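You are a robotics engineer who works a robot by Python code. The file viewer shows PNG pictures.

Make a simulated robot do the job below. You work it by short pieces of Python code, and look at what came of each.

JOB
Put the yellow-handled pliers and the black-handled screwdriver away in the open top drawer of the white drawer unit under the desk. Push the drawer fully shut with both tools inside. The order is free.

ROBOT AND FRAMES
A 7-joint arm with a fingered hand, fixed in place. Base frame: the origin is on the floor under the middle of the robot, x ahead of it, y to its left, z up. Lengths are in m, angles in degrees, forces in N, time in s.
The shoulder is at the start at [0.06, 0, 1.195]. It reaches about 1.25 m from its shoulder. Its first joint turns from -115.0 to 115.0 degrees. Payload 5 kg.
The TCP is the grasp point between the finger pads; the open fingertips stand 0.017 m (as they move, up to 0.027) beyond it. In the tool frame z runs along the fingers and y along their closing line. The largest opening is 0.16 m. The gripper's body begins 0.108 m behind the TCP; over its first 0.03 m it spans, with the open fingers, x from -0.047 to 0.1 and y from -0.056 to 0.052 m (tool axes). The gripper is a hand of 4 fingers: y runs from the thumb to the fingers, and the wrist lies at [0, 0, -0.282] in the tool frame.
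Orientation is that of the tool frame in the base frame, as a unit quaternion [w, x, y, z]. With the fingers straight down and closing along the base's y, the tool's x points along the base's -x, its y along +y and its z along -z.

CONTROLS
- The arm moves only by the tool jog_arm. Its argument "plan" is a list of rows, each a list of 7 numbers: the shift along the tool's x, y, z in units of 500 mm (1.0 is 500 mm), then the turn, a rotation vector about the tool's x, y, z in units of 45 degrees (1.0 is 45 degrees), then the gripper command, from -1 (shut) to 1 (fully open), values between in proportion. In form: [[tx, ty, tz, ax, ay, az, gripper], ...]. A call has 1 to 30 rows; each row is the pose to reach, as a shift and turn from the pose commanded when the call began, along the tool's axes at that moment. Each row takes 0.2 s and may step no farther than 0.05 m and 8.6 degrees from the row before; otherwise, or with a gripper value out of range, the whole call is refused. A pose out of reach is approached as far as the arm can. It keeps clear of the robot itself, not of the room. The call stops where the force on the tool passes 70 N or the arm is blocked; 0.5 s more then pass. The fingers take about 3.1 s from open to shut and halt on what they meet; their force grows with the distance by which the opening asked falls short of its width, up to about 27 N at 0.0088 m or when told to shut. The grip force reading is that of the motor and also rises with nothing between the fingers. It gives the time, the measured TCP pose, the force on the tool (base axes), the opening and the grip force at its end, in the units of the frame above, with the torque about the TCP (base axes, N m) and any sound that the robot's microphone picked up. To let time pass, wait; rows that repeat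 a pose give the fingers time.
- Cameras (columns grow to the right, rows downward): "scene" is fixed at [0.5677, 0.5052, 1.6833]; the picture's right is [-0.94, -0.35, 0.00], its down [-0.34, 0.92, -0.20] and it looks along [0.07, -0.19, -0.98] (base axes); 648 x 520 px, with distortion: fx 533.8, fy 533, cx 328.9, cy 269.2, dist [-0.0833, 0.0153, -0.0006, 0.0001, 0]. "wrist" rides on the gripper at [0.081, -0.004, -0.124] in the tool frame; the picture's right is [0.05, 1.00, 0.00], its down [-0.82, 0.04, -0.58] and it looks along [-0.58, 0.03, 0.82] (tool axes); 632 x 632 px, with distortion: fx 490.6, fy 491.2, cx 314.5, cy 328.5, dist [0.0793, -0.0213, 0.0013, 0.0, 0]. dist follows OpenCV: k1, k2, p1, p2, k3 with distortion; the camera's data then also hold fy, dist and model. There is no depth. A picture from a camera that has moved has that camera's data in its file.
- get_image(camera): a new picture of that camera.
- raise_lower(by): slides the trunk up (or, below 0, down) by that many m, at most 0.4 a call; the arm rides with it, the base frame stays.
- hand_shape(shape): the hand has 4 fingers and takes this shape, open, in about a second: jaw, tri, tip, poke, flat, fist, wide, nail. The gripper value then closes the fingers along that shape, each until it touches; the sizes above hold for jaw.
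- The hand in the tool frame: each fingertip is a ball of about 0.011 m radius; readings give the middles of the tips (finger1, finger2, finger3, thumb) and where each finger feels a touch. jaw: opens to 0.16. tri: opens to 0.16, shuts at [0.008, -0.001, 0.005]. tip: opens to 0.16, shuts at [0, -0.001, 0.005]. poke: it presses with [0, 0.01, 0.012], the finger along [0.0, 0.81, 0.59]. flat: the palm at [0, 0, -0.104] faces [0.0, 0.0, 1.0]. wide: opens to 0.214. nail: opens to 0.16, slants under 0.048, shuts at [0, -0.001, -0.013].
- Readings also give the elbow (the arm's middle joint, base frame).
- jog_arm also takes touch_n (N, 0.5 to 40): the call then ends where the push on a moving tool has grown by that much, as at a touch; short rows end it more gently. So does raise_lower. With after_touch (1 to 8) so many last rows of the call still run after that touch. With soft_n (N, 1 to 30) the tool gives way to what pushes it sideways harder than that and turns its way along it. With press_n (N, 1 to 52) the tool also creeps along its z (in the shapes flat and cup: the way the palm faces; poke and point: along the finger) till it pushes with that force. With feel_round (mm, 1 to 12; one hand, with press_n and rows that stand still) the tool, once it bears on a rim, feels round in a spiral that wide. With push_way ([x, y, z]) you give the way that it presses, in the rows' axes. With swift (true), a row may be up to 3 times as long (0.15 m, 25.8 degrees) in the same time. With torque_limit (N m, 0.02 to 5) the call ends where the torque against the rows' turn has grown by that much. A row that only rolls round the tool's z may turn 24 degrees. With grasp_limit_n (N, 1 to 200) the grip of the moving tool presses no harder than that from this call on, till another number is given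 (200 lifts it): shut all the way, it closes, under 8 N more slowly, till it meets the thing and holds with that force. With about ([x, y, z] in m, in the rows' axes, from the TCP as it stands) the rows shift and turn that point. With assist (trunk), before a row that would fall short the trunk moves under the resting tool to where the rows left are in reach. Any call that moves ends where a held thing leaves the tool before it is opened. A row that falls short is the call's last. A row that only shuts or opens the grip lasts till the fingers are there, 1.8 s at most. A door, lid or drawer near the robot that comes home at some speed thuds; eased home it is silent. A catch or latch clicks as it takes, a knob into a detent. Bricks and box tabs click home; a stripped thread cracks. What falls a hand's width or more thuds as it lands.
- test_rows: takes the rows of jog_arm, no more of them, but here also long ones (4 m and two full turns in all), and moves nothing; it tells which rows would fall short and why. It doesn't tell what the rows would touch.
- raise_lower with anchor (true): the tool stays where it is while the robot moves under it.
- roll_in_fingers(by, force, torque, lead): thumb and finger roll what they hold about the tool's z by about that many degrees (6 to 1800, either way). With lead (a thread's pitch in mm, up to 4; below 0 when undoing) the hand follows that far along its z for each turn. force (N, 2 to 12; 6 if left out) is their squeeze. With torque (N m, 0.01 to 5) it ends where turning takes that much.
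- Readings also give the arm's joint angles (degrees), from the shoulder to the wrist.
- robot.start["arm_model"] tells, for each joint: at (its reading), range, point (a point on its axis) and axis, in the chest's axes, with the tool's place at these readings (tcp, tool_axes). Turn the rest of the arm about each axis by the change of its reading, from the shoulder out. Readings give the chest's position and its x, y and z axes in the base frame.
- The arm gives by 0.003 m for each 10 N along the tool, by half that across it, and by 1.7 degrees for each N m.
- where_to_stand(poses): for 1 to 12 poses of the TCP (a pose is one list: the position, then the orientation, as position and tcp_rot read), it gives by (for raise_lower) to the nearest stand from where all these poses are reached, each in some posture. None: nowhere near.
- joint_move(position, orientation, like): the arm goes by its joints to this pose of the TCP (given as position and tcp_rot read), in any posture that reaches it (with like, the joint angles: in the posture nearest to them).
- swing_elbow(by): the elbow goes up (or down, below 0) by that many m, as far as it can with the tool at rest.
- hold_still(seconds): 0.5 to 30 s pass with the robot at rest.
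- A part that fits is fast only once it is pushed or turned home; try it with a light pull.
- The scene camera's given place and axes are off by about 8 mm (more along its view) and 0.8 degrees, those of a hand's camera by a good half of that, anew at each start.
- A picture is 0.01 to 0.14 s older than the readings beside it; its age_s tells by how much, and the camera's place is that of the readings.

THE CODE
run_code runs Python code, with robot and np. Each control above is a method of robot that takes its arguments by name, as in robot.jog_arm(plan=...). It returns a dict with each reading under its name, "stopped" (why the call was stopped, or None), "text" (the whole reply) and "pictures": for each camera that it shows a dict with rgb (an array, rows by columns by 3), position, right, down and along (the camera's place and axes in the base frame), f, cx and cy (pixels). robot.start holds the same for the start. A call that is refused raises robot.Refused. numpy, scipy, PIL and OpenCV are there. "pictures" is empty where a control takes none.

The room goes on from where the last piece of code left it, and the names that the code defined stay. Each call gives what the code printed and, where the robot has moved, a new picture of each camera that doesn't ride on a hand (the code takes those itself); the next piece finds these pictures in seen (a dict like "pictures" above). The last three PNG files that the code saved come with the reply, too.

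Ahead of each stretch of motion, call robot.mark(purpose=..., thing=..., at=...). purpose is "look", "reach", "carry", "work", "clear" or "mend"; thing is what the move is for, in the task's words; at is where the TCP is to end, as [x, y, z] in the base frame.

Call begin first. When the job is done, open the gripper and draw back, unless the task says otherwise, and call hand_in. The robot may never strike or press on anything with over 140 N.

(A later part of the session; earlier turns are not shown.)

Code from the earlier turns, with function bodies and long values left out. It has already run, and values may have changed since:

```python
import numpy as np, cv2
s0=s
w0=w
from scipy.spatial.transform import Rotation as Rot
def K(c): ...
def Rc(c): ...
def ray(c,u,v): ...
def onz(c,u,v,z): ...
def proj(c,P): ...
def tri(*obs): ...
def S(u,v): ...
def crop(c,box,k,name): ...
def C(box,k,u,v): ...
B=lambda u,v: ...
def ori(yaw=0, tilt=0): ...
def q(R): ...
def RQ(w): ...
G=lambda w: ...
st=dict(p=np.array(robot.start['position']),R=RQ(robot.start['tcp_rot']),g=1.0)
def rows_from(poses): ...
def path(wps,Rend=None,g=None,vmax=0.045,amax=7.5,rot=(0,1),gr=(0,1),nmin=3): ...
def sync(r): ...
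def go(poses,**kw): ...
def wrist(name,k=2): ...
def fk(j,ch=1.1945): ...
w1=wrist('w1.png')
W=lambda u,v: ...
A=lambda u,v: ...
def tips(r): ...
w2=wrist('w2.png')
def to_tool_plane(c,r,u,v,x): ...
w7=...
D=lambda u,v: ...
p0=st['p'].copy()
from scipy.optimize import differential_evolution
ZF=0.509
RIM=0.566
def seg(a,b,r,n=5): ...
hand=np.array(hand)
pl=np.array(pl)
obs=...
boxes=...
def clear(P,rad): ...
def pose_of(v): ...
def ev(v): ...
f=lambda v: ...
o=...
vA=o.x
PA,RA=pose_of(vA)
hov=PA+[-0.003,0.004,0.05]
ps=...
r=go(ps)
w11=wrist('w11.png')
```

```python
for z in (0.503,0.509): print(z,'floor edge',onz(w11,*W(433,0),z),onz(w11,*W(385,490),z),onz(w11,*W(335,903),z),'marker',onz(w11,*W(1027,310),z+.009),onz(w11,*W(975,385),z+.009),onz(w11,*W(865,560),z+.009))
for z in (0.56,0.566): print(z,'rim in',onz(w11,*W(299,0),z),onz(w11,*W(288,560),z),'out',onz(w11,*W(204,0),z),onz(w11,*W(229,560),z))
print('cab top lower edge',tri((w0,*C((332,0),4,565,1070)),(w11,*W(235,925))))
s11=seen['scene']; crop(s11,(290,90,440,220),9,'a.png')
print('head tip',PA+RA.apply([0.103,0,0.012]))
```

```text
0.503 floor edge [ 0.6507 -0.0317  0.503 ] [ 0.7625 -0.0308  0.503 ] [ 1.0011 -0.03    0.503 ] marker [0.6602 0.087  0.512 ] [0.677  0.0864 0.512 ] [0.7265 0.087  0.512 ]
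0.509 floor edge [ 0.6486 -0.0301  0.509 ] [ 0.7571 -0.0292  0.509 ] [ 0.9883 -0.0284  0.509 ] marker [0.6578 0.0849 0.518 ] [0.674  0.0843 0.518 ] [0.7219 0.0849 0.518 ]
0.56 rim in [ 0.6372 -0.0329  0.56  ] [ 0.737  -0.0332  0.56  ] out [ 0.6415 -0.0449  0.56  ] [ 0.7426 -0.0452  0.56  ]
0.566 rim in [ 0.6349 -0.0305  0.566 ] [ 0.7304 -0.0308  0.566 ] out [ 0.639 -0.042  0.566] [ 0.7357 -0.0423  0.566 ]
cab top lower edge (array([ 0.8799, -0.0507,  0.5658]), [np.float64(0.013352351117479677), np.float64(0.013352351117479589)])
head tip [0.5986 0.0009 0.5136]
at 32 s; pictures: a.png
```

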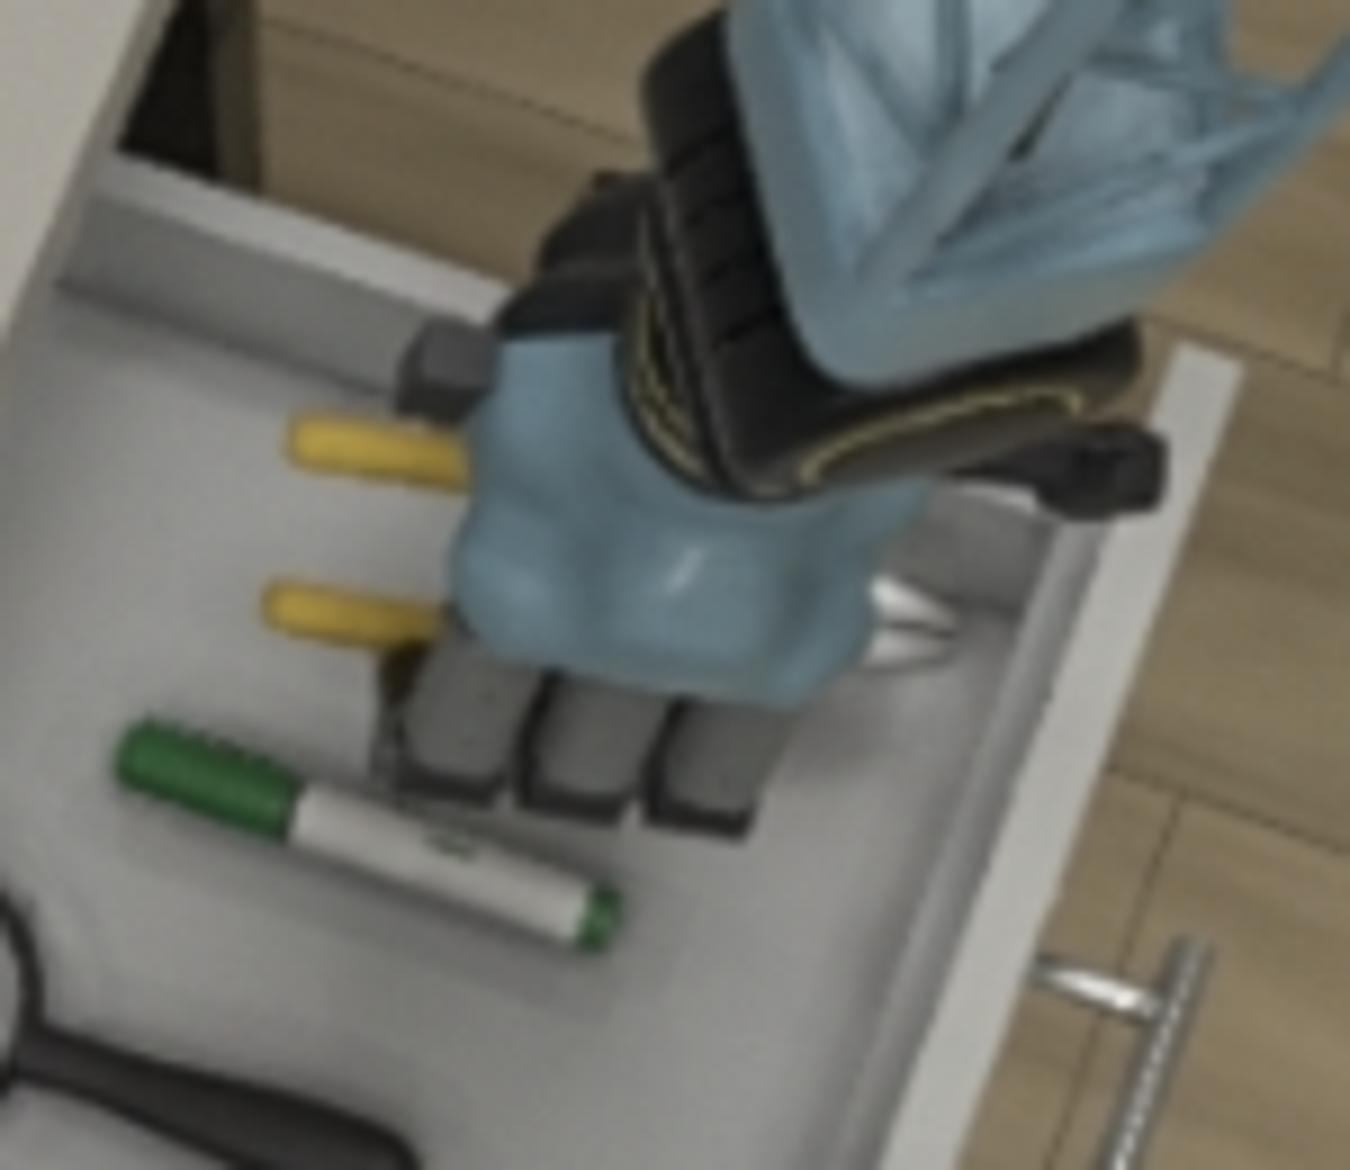

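```python
PB=np.array([0.695,0.0305,0.5456])
r=go(path([[0.695,0.0312,0.561]],RA,vmax=0.015))
if r['stopped'] is None and np.linalg.norm(np.array(r['ft_force'])-[0,0,-2.5])<2:
    r=go([(np.array([0.695,0.0305,z]),RA,-1.0) for z in np.arange(0.557,0.542,-0.0035)],touch_n=2)
w12=wrist('w12.png'); r12=r
```

```text
stopped: None
time: 33.8
position: [0.6933, 0.0323, 0.5572]
tcp_rot: [0.111, -0.12, 0.984, -0.07]
ft_force: [0.7, 0.4, -1.2]
wrist_torque: [0.02, -0.01, -0.02]
grip_width: 0.044
gripper_force: 16.0
shape: jaw
fingertips: [[0.0303, 0.027, 0.0062], [0.0005, 0.03, 0.006], [-0.0303, 0.0319, 0.007], [-0.0005, -0.0374, 0.0038]]
touch: [[0.0274, 0.0187, 0.0086], [-0.0012, 0.0219, 0.008], [-0.0316, 0.0227, 0.0077], [-0.0018, -0.0287, 0.0069]]
joint angles: [-17.2, 66.9, -12.6, 107.3, -22.3, -6.0, -68.1]
elbow: [0.519, 0.1294, 1.272]
joints allow a turn about the tool's z of: [360.0, -180.0]
trunk travel left (down, up): [-0.471, 0.519]
chest position: [0.0007, 0.0003, 1.1171]
chest axes: [[1.0, 0.0, -0.0002], [0.0, 1.0, -0.0001], [0.0002, 0.0001, 1.0]]
stopped: None
time: 35.3
position: [0.6962, 0.0283, 0.5427]
tcp_rot: [0.11, -0.12, 0.984, -0.074]
ft_force: [-0.7, -0.4, -2.5]
wrist_torque: [0.02, -0.01, 0.0]
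grip_width: 0.044
gripper_force: 15.9
shape: jaw
fingertips: [[0.0303, 0.027, 0.0062], [0.0005, 0.03, 0.006], [-0.0303, 0.0319, 0.007], [-0.0005, -0.0374, 0.0038]]
touch: [[0.0273, 0.0192, 0.0087], [-0.0014, 0.0217, 0.0071], [-0.0316, 0.0234, 0.0085], [-0.0021, -0.0278, 0.0066]]
joint angles: [-17.8, 68.7, -13.3, 106.1, -22.0, -6.6, -67.8]
elbow: [0.5207, 0.1397, 1.2586]
joints allow a turn about the tool's z of: [360.0, -180.0]
trunk travel left (down, up): [-0.471, 0.519]
chest position: [0.0007, 0.0003, 1.1171]
chest axes: [[1.0, 0.0, -0.0002], [0.0, 1.0, -0.0001], [0.0002, 0.0001, 1.0]]
at 35 s; pictures: scene, w12.png
```

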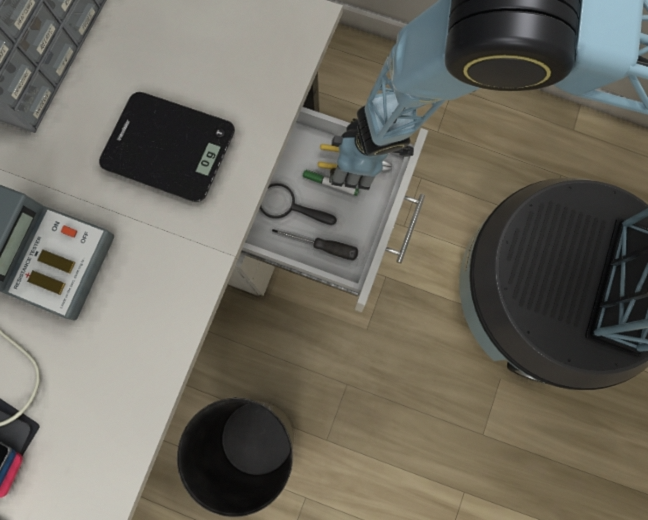

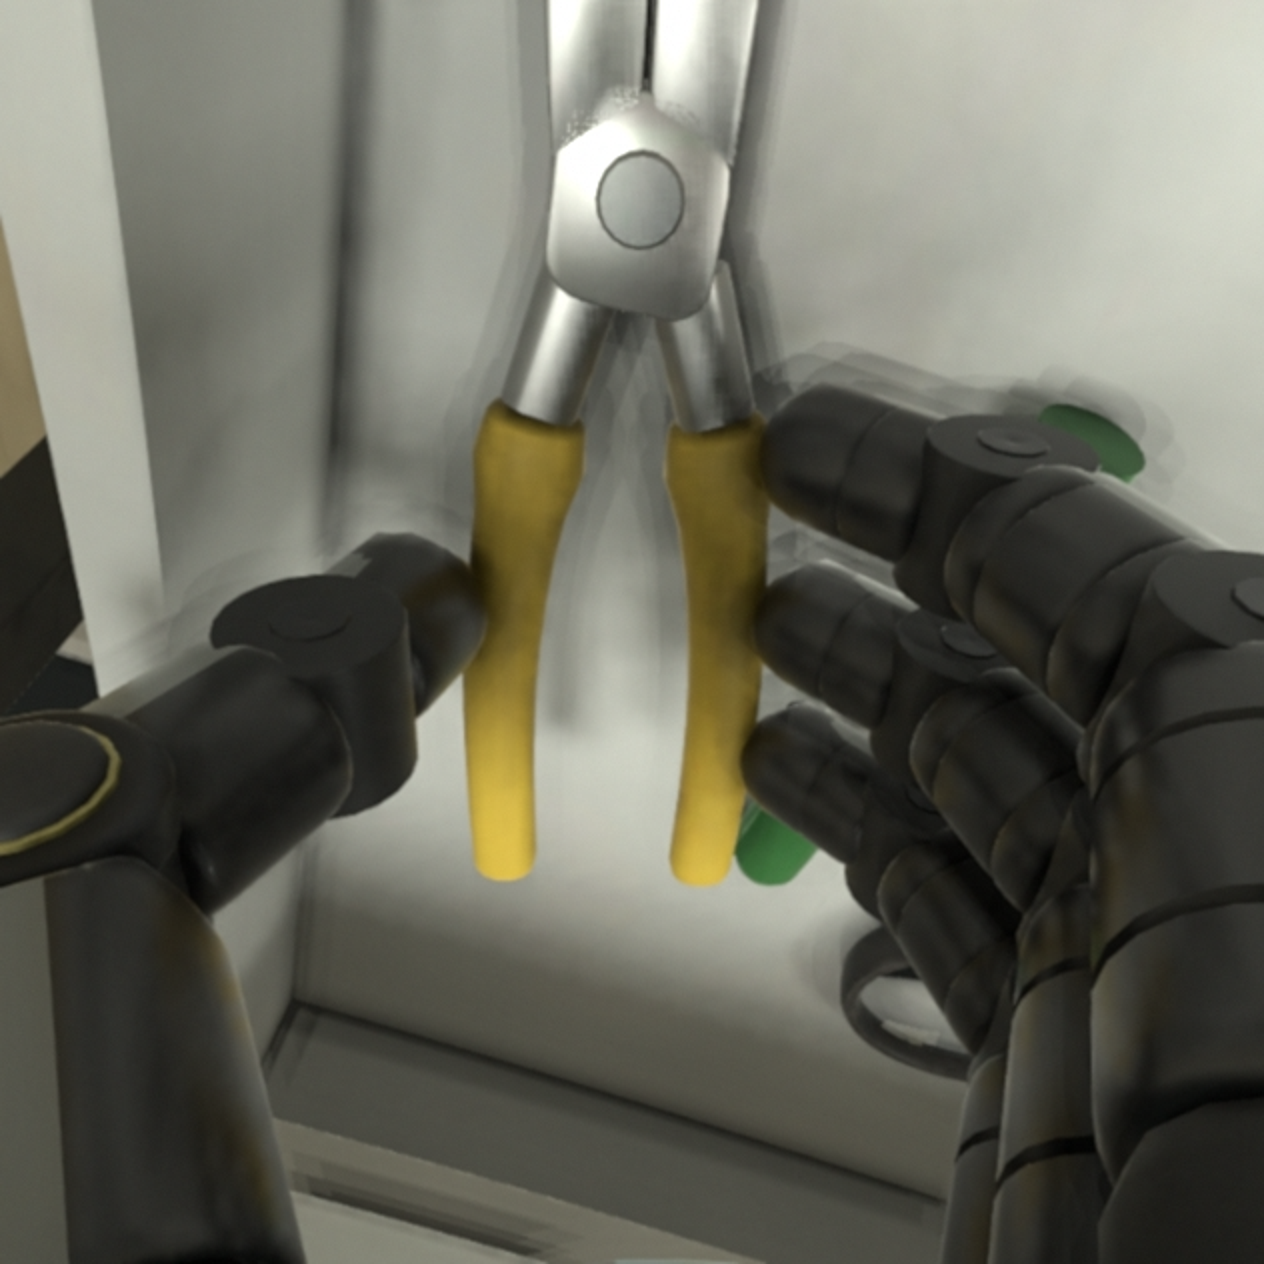

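```python
robot.mark(purpose='clear',thing='yellow-handled pliers',at=[0.68,0.04,0.62])
r=go([(st['p'],st['R'],G(0.054))])
w13=wrist('w13.png'); r13=r
```

```text
stopped: None
time: 36.5
position: [0.6953, 0.0299, 0.5441]
tcp_rot: [0.11, -0.12, 0.984, -0.074]
ft_force: [0.0, 0.8, 0.2]
mean force: [-0.08, 0.14, -0.7]
wrist_torque: [0.01, 0.01, -0.01]
grip_width: 0.0537
gripper_force: 0.0
shape: jaw
fingertips: [[0.0297, 0.0368, 0.0065], [0.0001, 0.037, 0.0062], [-0.0304, 0.0361, 0.0062], [0.0001, -0.0401, 0.0037]]
joint angles: [-17.8, 68.6, -13.3, 106.2, -22.0, -6.5, -67.8]
elbow: [0.5216, 0.1371, 1.2588]
joints allow a turn about the tool's z of: [360.0, -180.0]
trunk travel left (down, up): [-0.471, 0.519]
chest position: [0.0006, 0.0003, 1.1171]
chest axes: [[1.0, 0.0, -0.0001], [0.0, 1.0, -0.0001], [0.0001, 0.0001, 1.0]]
at 37 s; pictures: scene, w13.png
```

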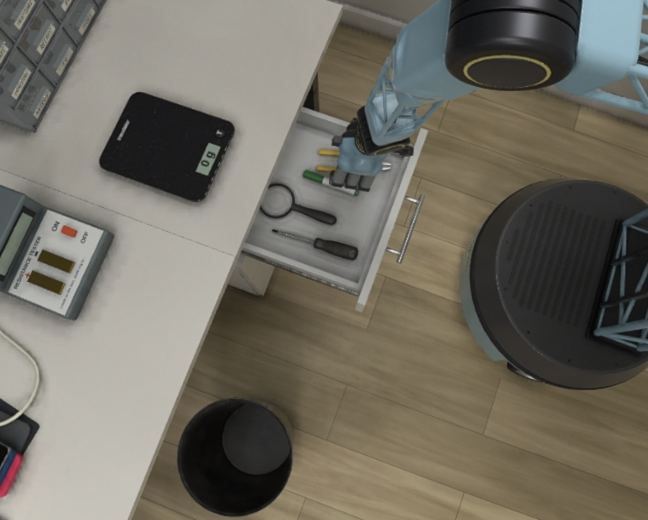

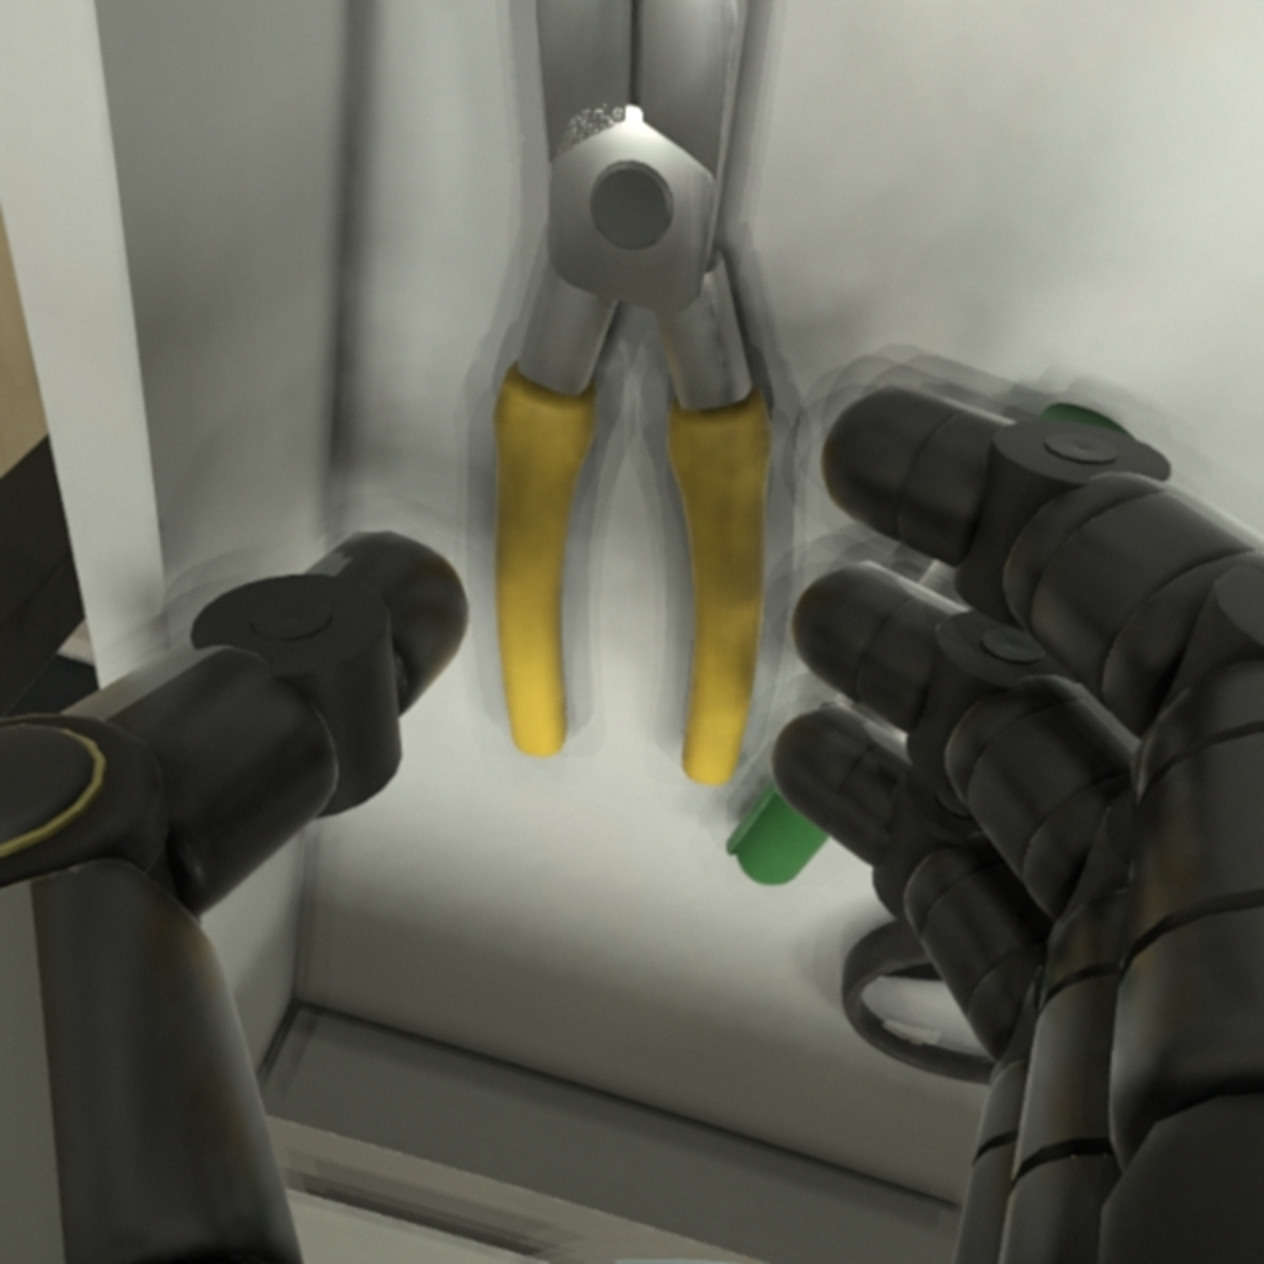

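```python
print('low front corner',tri((s0,*B(383,1352)),(w1,*W(629,129)),(w2,*W(628,137))), onz(w0,*C((332,0),4,277,543),0.02),onz(w0,*C((332,0),4,277,543),0.05))
print('2nd front top corner', [onz(w0,*C((332,0),4,452,885),z) for z in (0.43,0.45,0.47)])
Rpush=ori(0,45)
boxes.append(((.507,.04,.52),(.552,.22,.555)))
ps=path([[0.688,0.036,0.595],[0.645,0.06,0.66],[0.55,0.105,0.675],[0.475,0.128,0.635],[0.455,0.13,0.56]],Rpush,G(0.006),vmax=0.04,rot=(0.08,0.85),gr=(0.15,0.9))
print(len(ps)); print(robot.test_rows(plan=rows_from(ps))['text'])
print([round(float(clear(p+R.apply(hand[:,:3]),hand[:,3])),3) for p,R,g in ps])
print(robot.test_rows(plan=rows_from(ps+[(np.array([x,0.13,0.545]),Rpush,-.9) for x in (0.5,0.6,0.7,0.83)]))['text'])
```

```text
low front corner (array([0.8458, 0.3398, 0.0997]), [np.float64(0.006525620605384884), np.float64(0.0033753116508784724), np.float64(0.0031523276273824827)]) [ 0.8622 -0.0724  0.02  ] [ 0.855  -0.0777  0.05  ]
2nd front top corner [array([ 0.8724, -0.0674,  0.43  ]), array([ 0.8642, -0.0734,  0.45  ]), array([ 0.856 , -0.0794,  0.47  ])]
13
every row is in reach
fingertips at the last pose, as now bent (base frame): [[0.44, 0.166, 0.535], [0.461, 0.167, 0.556], [0.482, 0.167, 0.577], [0.46, 0.09, 0.558]]
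[0.008, 0.018, 0.046, 0.054, 0.044, 0.036, 0.04, 0.053, 0.061, 0.06, 0.043, 0.029, 0.023]
every row is in reach
fingertips at the last pose, as now bent (base frame): [[0.815, 0.166, 0.52], [0.836, 0.166, 0.541], [0.857, 0.166, 0.562], [0.835, 0.089, 0.543]]
at 37 s; pictures: scene
```

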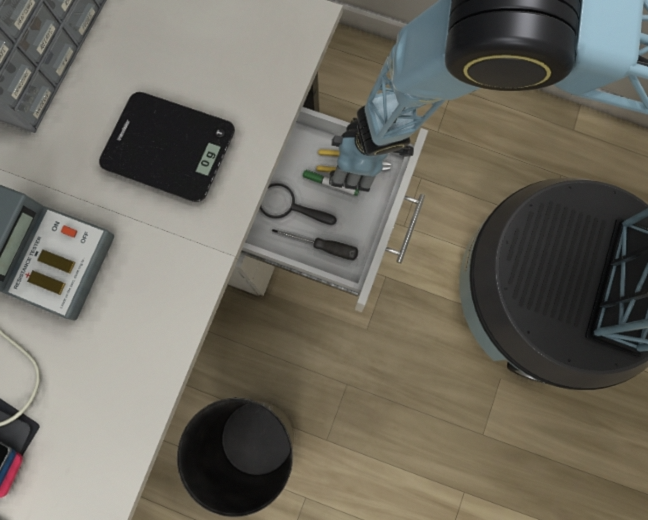

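```python
robot.mark(purpose='reach',thing='top drawer',at=[0.455,0.13,0.56])
ps=path([[0.688,0.036,0.595],[0.645,0.06,0.66],[0.55,0.105,0.675],[0.475,0.128,0.635],[0.452,0.13,0.56]],Rpush,G(0.006),vmax=0.033,rot=(0.08,0.85),gr=(0.15,0.9))
r=go(ps)
w14=wrist('w14.png'); r14=r
```

```text
stopped: None
time: 40.0
position: [0.4535, 0.1291, 0.5627]
tcp_rot: [0.383, -0.001, 0.924, -0.002]
ft_force: [0.0, -0.3, 0.0]
wrist_torque: [0.01, 0.03, 0.02]
grip_width: 0.0076
gripper_force: 0.4
shape: jaw
fingertips: [[0.03, 0.012, 0.0042], [-0.0003, 0.0103, 0.0049], [-0.0298, 0.009, 0.005], [0.0006, -0.0118, 0.0017]]
joint angles: [-45.6, 83.4, -7.2, 138.0, 24.9, -76.0, -57.0]
elbow: [0.4149, 0.3524, 1.1336]
joints allow a turn about the tool's z of: [210.0, -110.0]
trunk travel left (down, up): [-0.471, 0.519]
chest position: [0.0008, 0.0004, 1.1181]
chest axes: [[1.0, 0.0, 0.0], [0.0, 1.0, -0.0002], [0.0, 0.0002, 1.0]]
at 40 s; pictures: scene, w14.png
```

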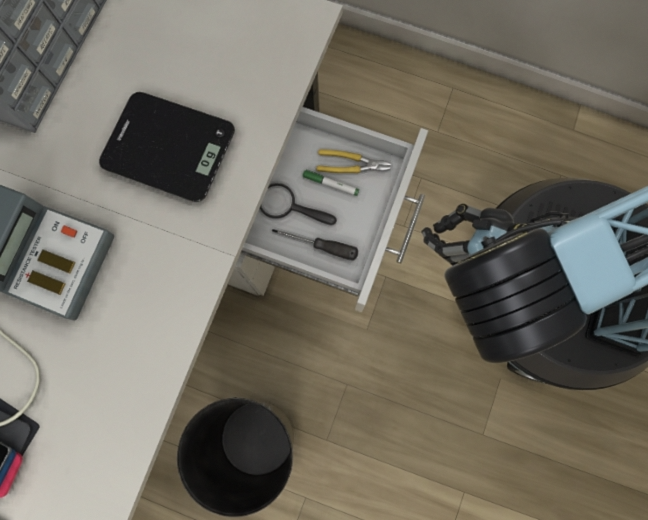

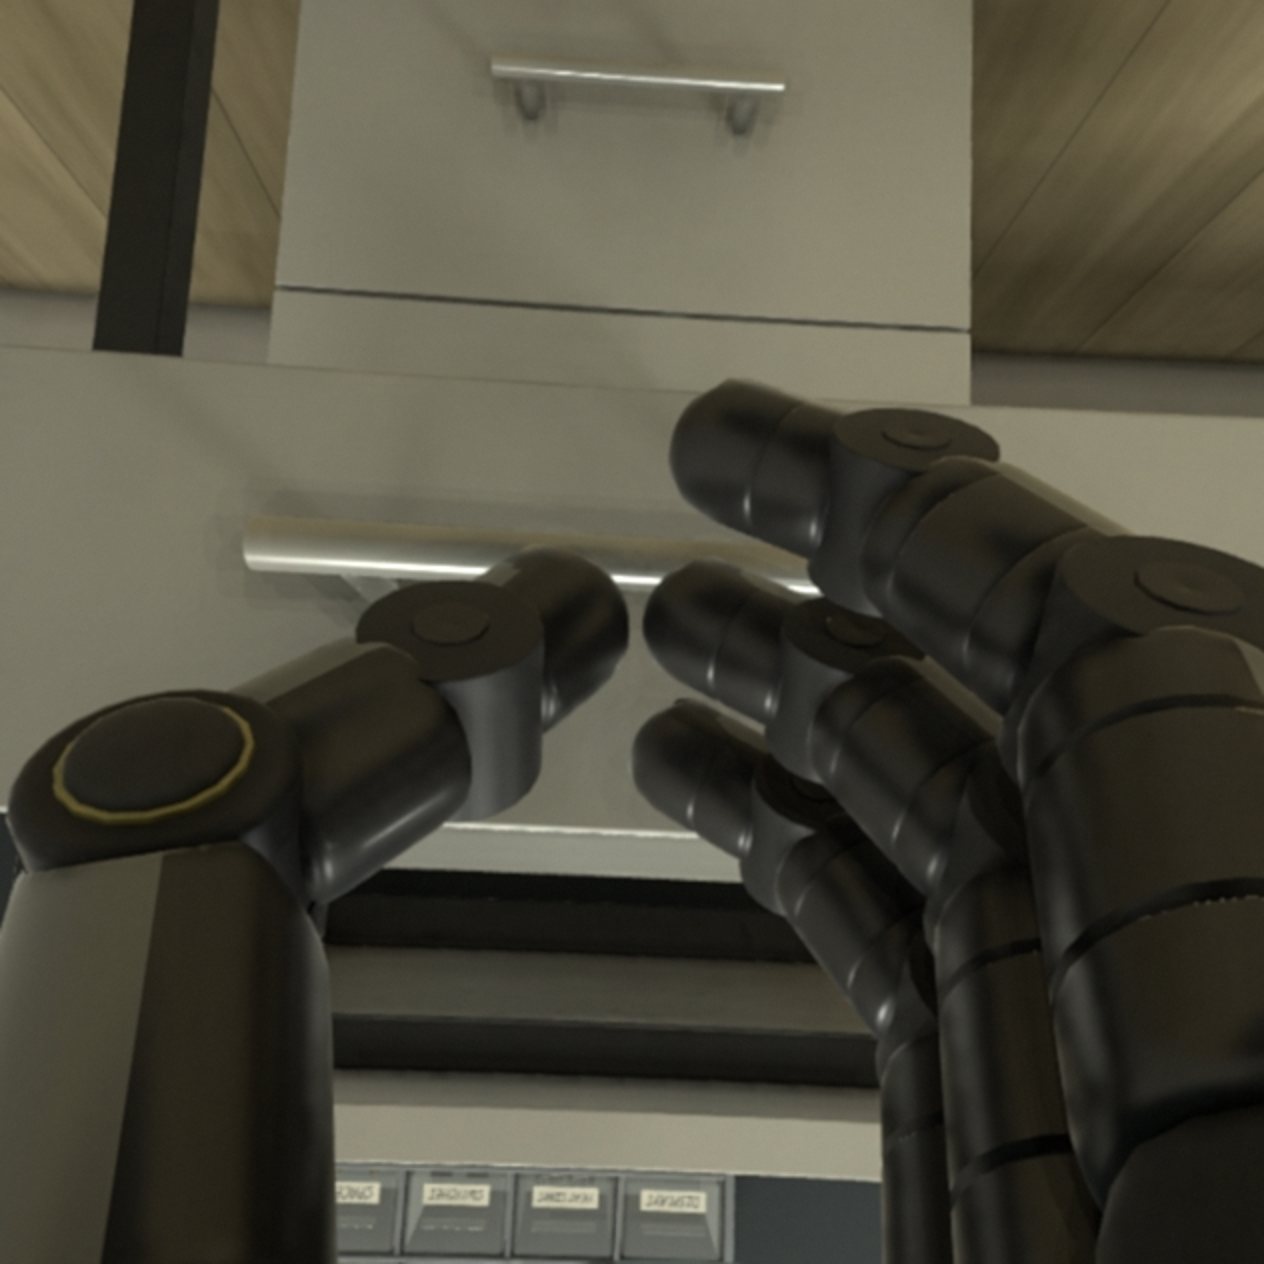

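```python
def onx(c,u,v,x):
    o,d=ray(c,u,v); return o+d*(x-o[0])/d[0]
print('bar end',tri((s0,*B(1337,748)),(w14,*W(245,545))))
print('bar',onx(w14,*W(245,545),.515),onx(w14,*W(640,565),.515))
print('front top',onx(w14,*W(600,832),.553),'bottom',onx(w14,*W(600,384),.553))
print('gap corner',tri((w0,*C((332,0),4,362,703)),(w14,*W(277,286))))
for x in (.84,.85,.86,.87): print(x,onx(w14,*W(277,286),x),onx(w14,*W(970,330),x),'bar3',onx(w14,*W(490,68),x-.04),onx(w14,*W(785,82),x-.04))
for v in (877,1022,1075,1110): print(v,onx(w14,*W(600,v),.803),onx(w14,*W(600,v),.87))
print(tips(r14))
```

```text
bar end (array([0.5129, 0.0473, 0.5376]), [np.float64(0.0027891633938652905), np.float64(0.002789163393865268)])
bar [0.515  0.0492 0.5362] [0.515  0.1329 0.5362]
front top [0.553  0.1271 0.5935] bottom [0.553  0.122  0.4777]
gap corner (array([ 0.8577, -0.0749,  0.2864]), [np.float64(0.0016326760685939658), np.float64(0.0016326760685940146)])
0.84 [ 0.84   -0.0669  0.2972] [0.84   0.3312 0.3001] bar3 [0.8    0.051  0.1853] [0.8    0.2133 0.1824]
0.85 [ 0.85   -0.0705  0.2916] [0.85   0.3351 0.2946] bar3 [0.81   0.0495 0.1771] [0.81   0.2151 0.1741]
0.86 [ 0.86   -0.0742  0.2861] [0.86   0.3389 0.2891] bar3 [0.82   0.048  0.1688] [0.82   0.2169 0.1657]
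0.87 [ 0.87   -0.0778  0.2805] [0.87   0.3428 0.2836] bar3 [0.83   0.0465 0.1605] [0.83   0.2187 0.1574]
877 [0.803  0.13   0.6171] [0.87   0.1307 0.6206]
1022 [0.803  0.1331 0.6836] [0.87   0.1341 0.6961]
1075 [0.803  0.1341 0.7068] [0.87   0.1353 0.7225]
1110 [0.803  0.1348 0.7219] [0.87   0.1361 0.7395]
[[0.4353 0.141  0.5385]
 [0.4572 0.1394 0.5594]
 [0.4781 0.1382 0.5802]
 [0.4543 0.1173 0.5611]]
at 40 s; pictures: none, as the robot has not moved
```

```python
robot.mark(purpose='work',thing='top drawer',at=[0.80,0.131,0.537])
zz=0.5365
pts=[(0.455,0.553),(0.462,0.543),(0.473,0.5375),(0.483,zz),(0.491,zz),(0.499,zz),(0.509,zz),(0.523,zz),(0.541,zz)]+[(x,zz) for x in np.arange(0.563,0.73,0.023)]+[(0.743,zz),(0.758,zz),(0.769,zz),(0.775,zz)]
ps=[(np.array([x,0.131,z]),Rpush,st['g']) for x,z in pts]
print(len(ps))
r=go(ps)
w15=wrist('w15.png'); r15=r
```

```text
21
stopped: None
time: 44.7
position: [0.7765, 0.1311, 0.5362]
tcp_rot: [0.383, 0.0, 0.924, -0.002]
ft_force: [-0.6, -0.1, -0.2]
wrist_torque: [-0.02, -0.01, 0.02]
grip_width: 0.0057
gripper_force: 0.0
shape: jaw
fingertips: [[0.0302, 0.014, 0.0059], [-0.0001, 0.0127, 0.0064], [-0.03, 0.0135, 0.005], [0.0007, -0.0168, 0.0047]]
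touch: [-, -, -, [-0.0102, -0.0174, 0.0119]]
joint angles: [-32.7, 78.7, -19.8, 104.8, 7.6, -41.6, -62.0]
elbow: [0.4853, 0.257, 1.1702]
joints allow a turn about the tool's z of: [230.0, -100.0]
trunk travel left (down, up): [-0.471, 0.519]
chest position: [0.0002, -0.0005, 1.1135]
chest axes: [[1.0, -0.0001, -0.0001], [0.0001, 1.0, -0.0002], [0.0001, 0.0002, 1.0]]
at 45 s; pictures: scene, w15.png
```

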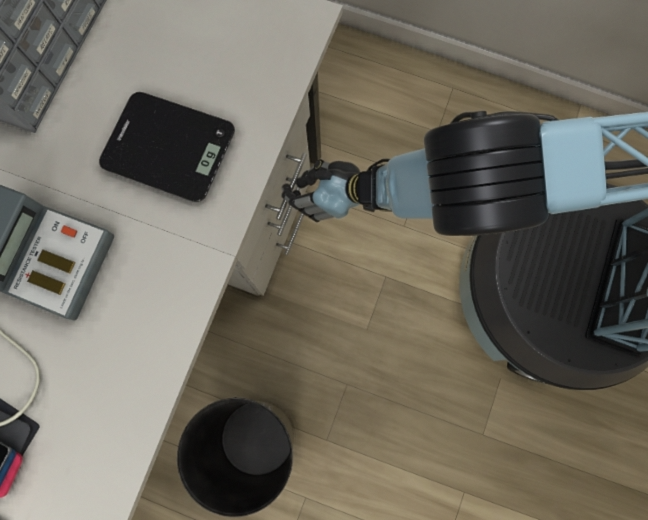

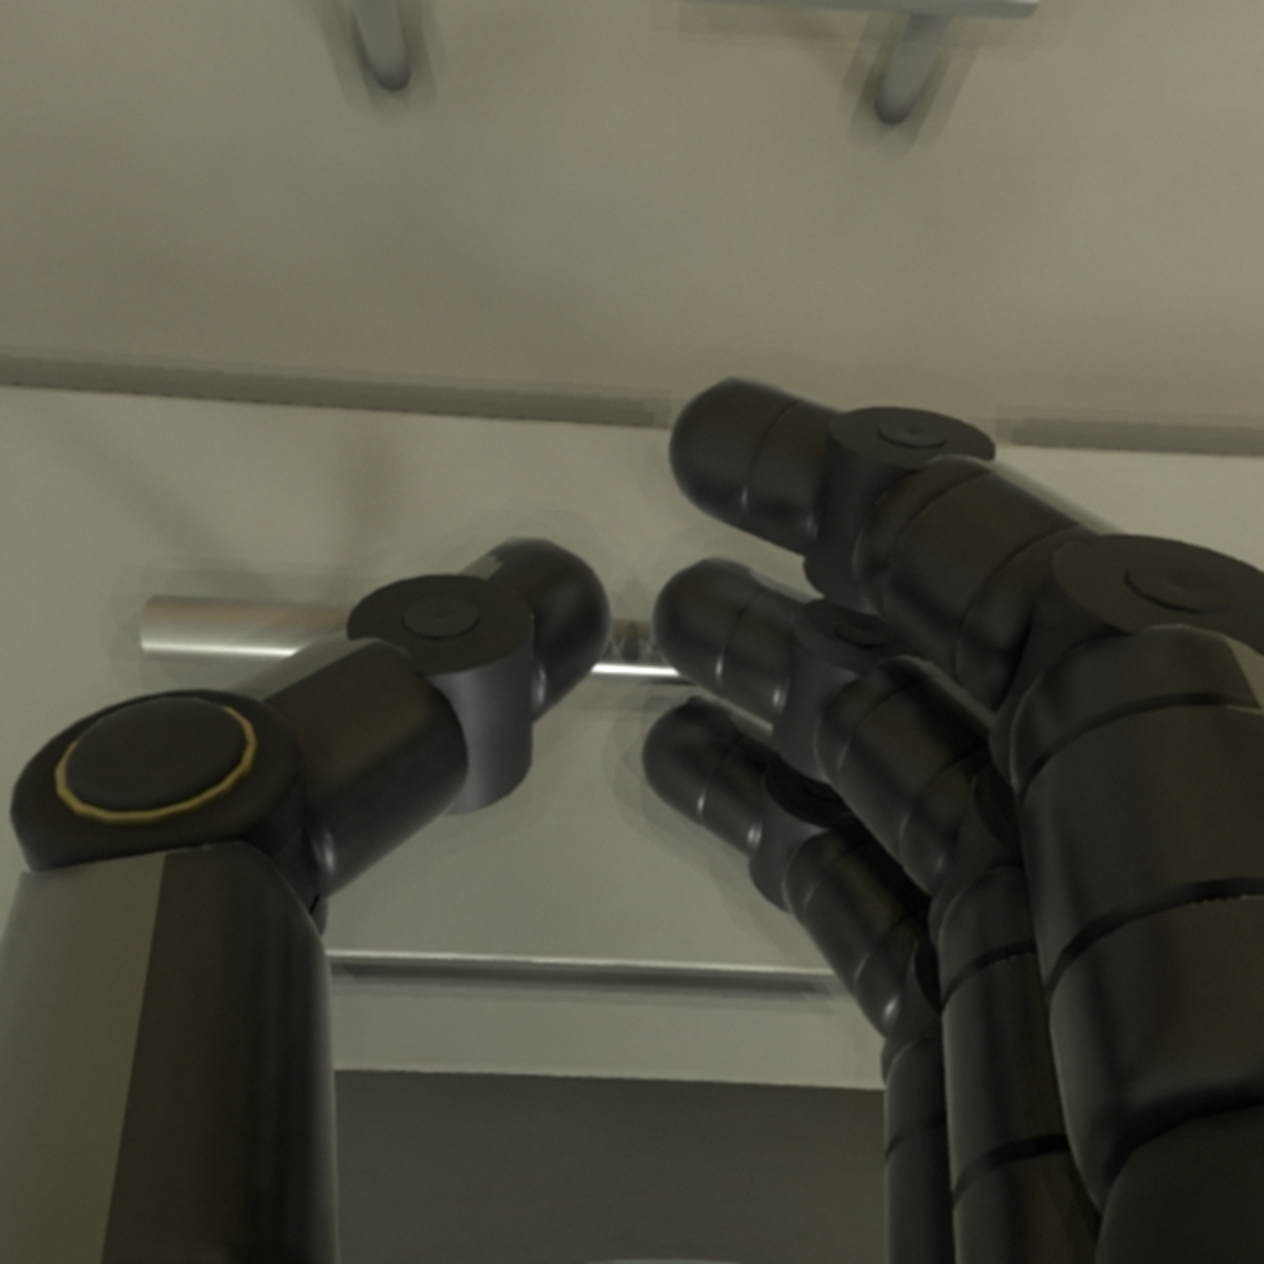

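```python
ps=[(np.array([x,0.131,zz]),Rpush,st['g']) for x in np.arange(0.779,0.816,0.004)]
r=go(ps,touch_n=12)
w16=wrist('w16.png'); r16=r
```

```text
stopped: stopped in row 7: the force on the tool changed by as much as was asked; the commanded pose now lies on the row's line, as far along as the tool got
time: 46.5
position: [0.7917, 0.1303, 0.5355]
tcp_rot: [0.38, 0.001, 0.925, -0.002]
ft_force: [-3.0, 0.2, -0.2]
wrist_torque: [0.04, 0.04, -0.1]
grip_width: 0.0064
gripper_force: 0.0
shape: jaw
fingertips: [[0.0302, 0.014, 0.0059], [-0.0001, 0.0127, 0.0064], [-0.03, 0.0135, 0.005], [0.0, -0.0152, 0.004]]
touch: [-, -, -, [-0.0087, -0.0167, 0.0125]]
joint angles: [-32.1, 78.9, -20.0, 102.9, 7.1, -39.7, -61.8]
elbow: [0.487, 0.2527, 1.1705]
joints allow a turn about the tool's z of: [230.0, -100.0]
trunk travel left (down, up): [-0.468, 0.522]
chest position: [0.0001, -0.0005, 1.1135]
chest axes: [[1.0, -0.0001, 0.0], [0.0001, 1.0, -0.0002], [0.0, 0.0002, 1.0]]
heard: click
stopped in row 7: the force on the tool changed by as much as was asked; the commanded pose now lies on the row's line, as far along as the tool got
at 47 s; pictures: scene, w16.png
```

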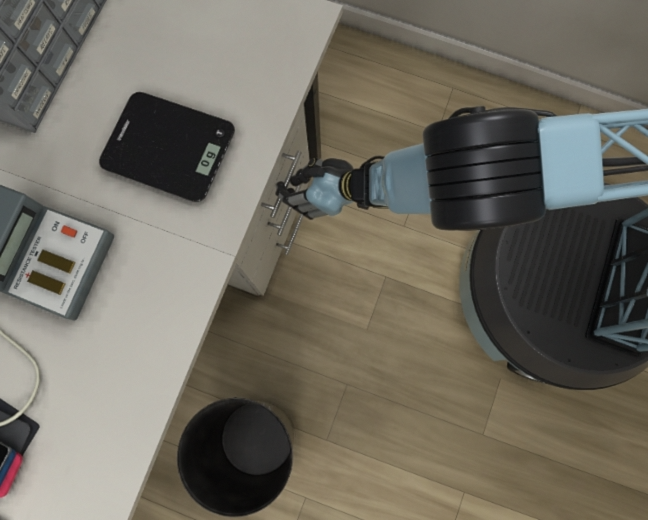

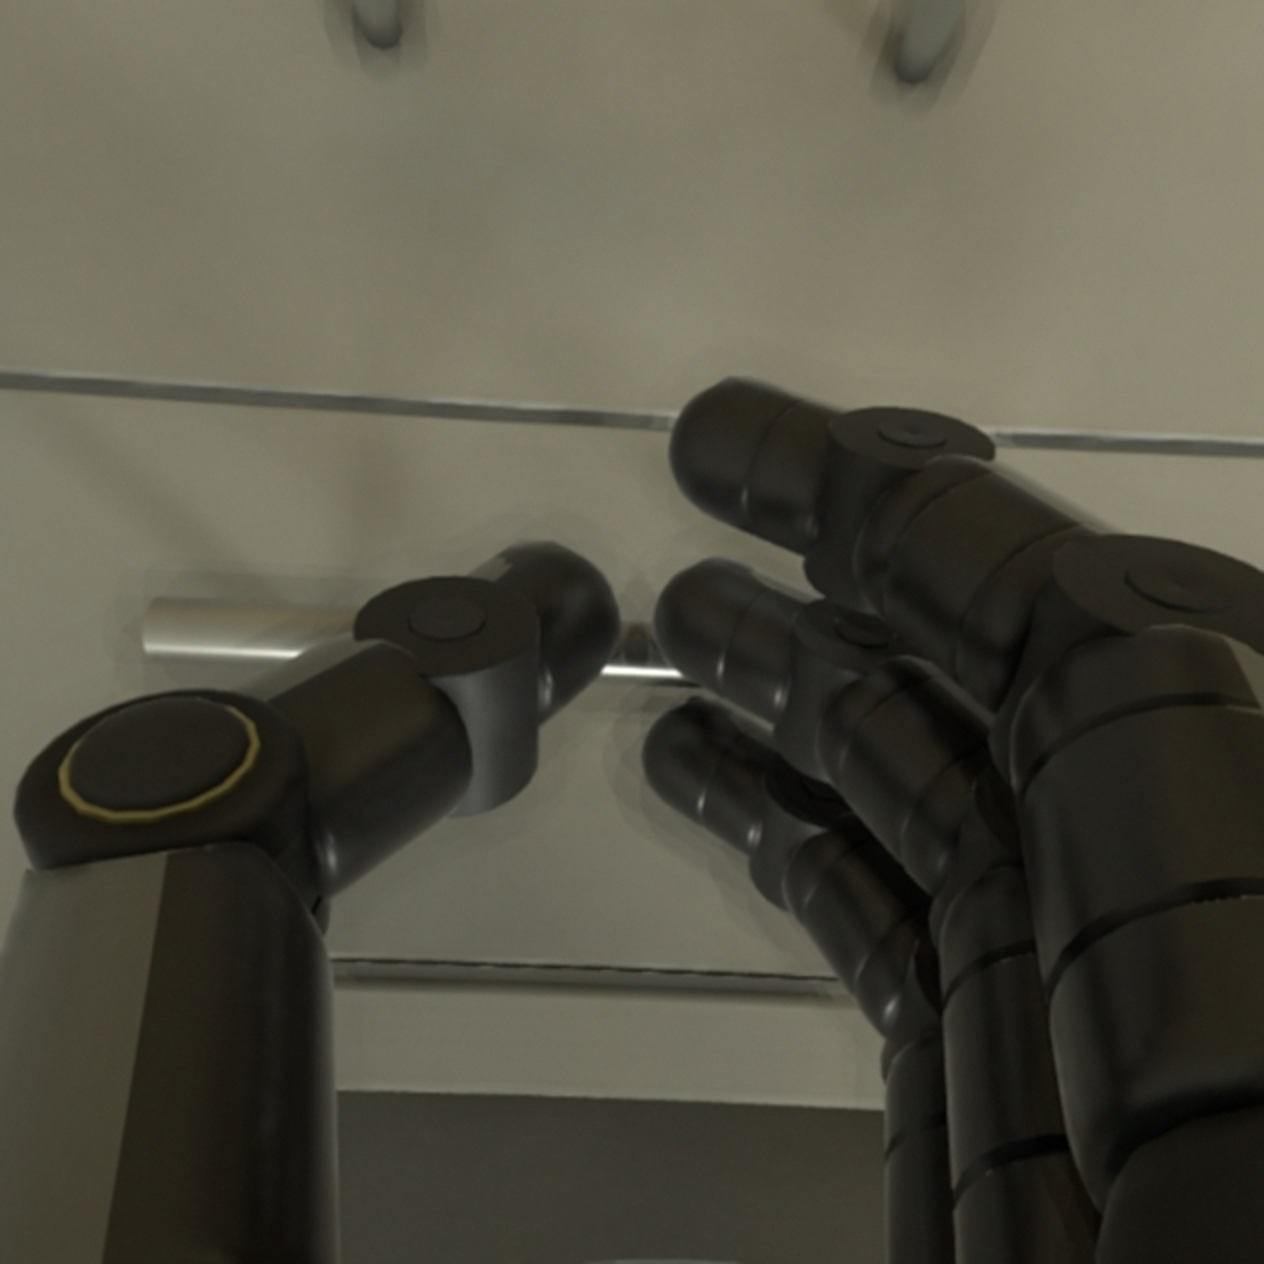

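```python
robot.mark(purpose='clear',thing='top drawer',at=[0.60,0.13,0.64])
r=go(path([[0.75,0.13,0.545],[0.60,0.13,0.64]],Rpush,1.0,vmax=0.025,gr=(0.1,0.9)))
w17=wrist('w17.png'); r17=r
s17=robot.get_image(camera='scene')['pictures']['scene']; crop(s17,(215,60,345,310),6,'a.png')
```

```text
stopped: None
time: 49.4
position: [0.6002, 0.1303, 0.6399]
tcp_rot: [0.385, -0.004, 0.923, 0.002]
ft_force: [-0.1, 0.7, -0.7]
wrist_torque: [-0.01, -0.02, 0.0]
grip_width: 0.0862
gripper_force: 0.1
shape: jaw
fingertips: [[0.0298, 0.0542, 0.0073], [0.0001, 0.0534, 0.0059], [-0.0303, 0.0536, 0.0065], [0.0, -0.0551, 0.0051]]
joint angles: [-41.0, 67.7, -18.1, 133.9, 11.8, -58.1, -60.3]
elbow: [0.4297, 0.2991, 1.2634]
joints allow a turn about the tool's z of: [260.0, -130.0]
trunk travel left (down, up): [-0.468, 0.522]
chest position: [0.0006, -0.0009, 1.1152]
chest axes: [[1.0, 0.0, -0.0001], [0.0, 1.0, -0.0001], [0.0001, 0.0001, 1.0]]
at 50 s; pictures: scene, w17.png, a.png
```

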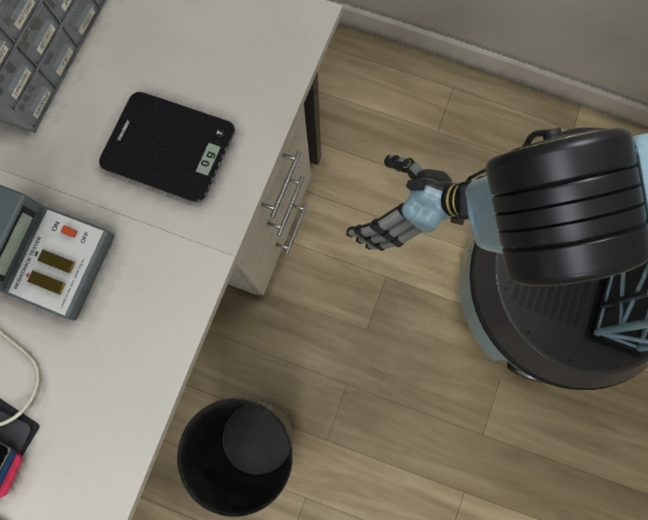

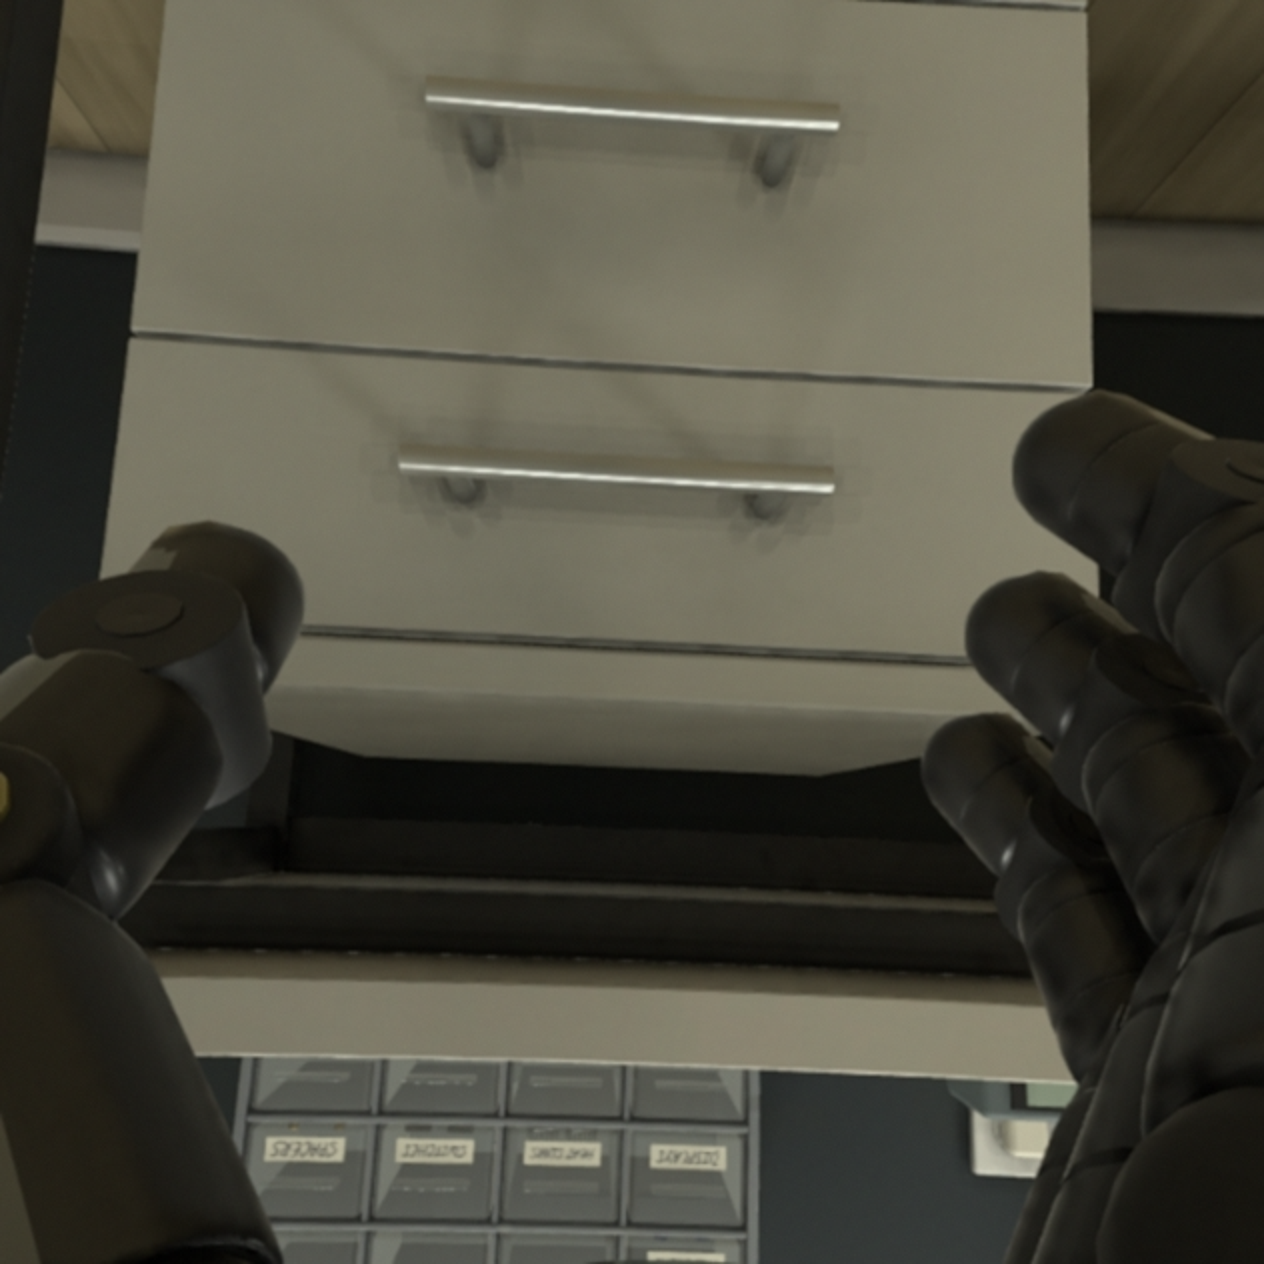

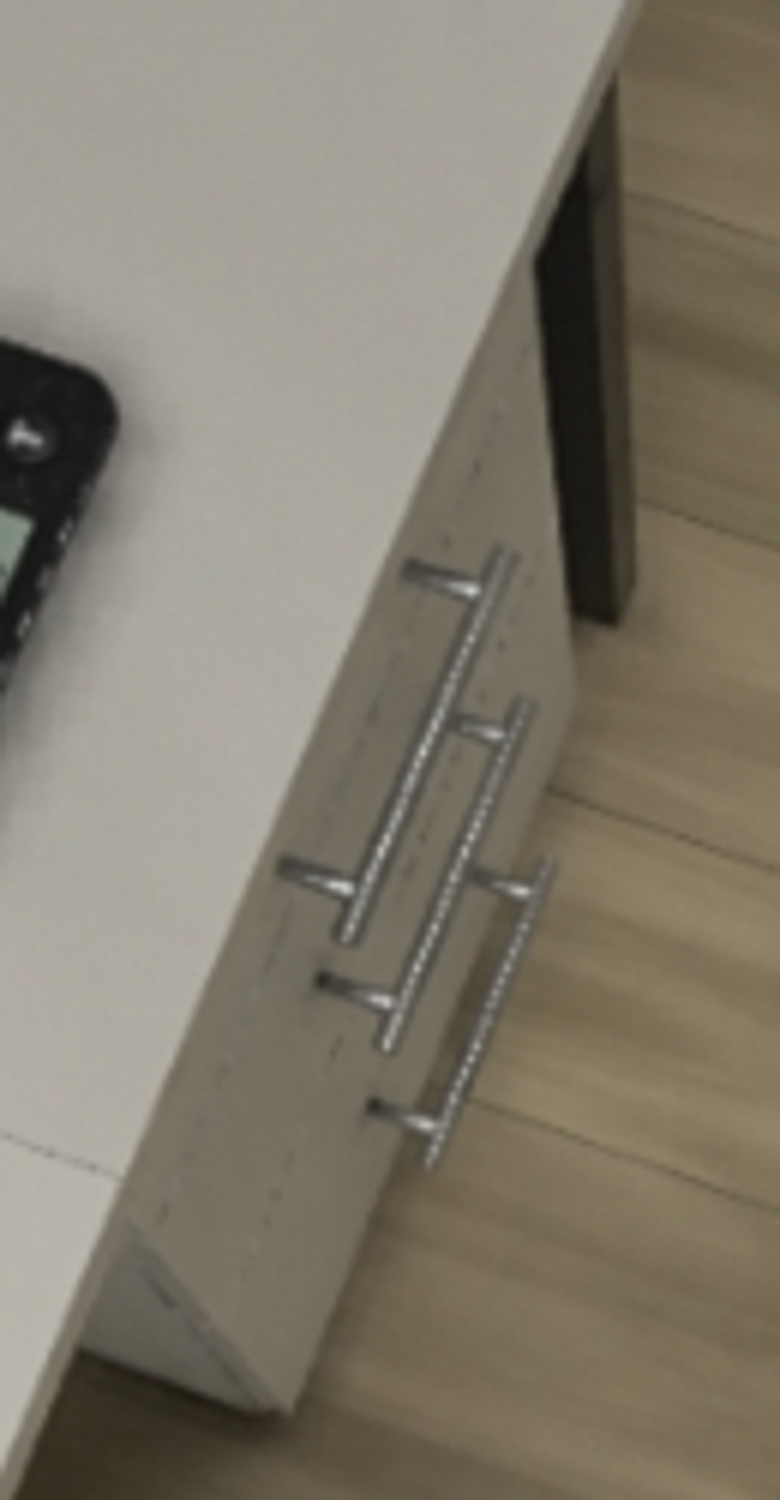

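```python
w18=wrist('w18.png',1)
E=lambda u,v:C((215,60),6,u,v)
print('top handle',tri((s17,*E(345,942)),(w17,*W(833,481)))[0],tri((s17,*E(507,548)),(w17,*W(399,458)))[0])
print('2nd handle',tri((s17,*E(385,1052)),(w17,*W(839,119)))[0],tri((s17,*E(527,700)),(w17,*W(426,90)))[0])
```

```text
top handle [0.8116 0.2131 0.5388] [0.812  0.0467 0.5389]
2nd handle [0.8099 0.2136 0.3902] [0.8101 0.0486 0.3899]
at 50 s; pictures: w18.png
```

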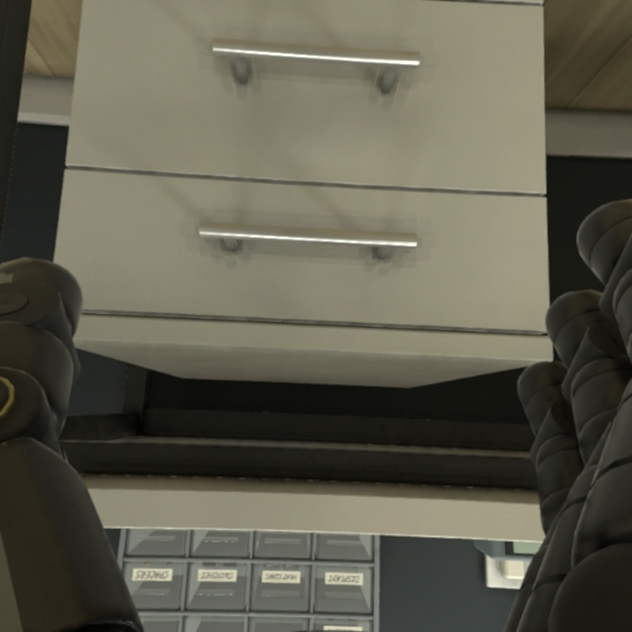

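Request:
hand_in()

```text
Handed in.
```

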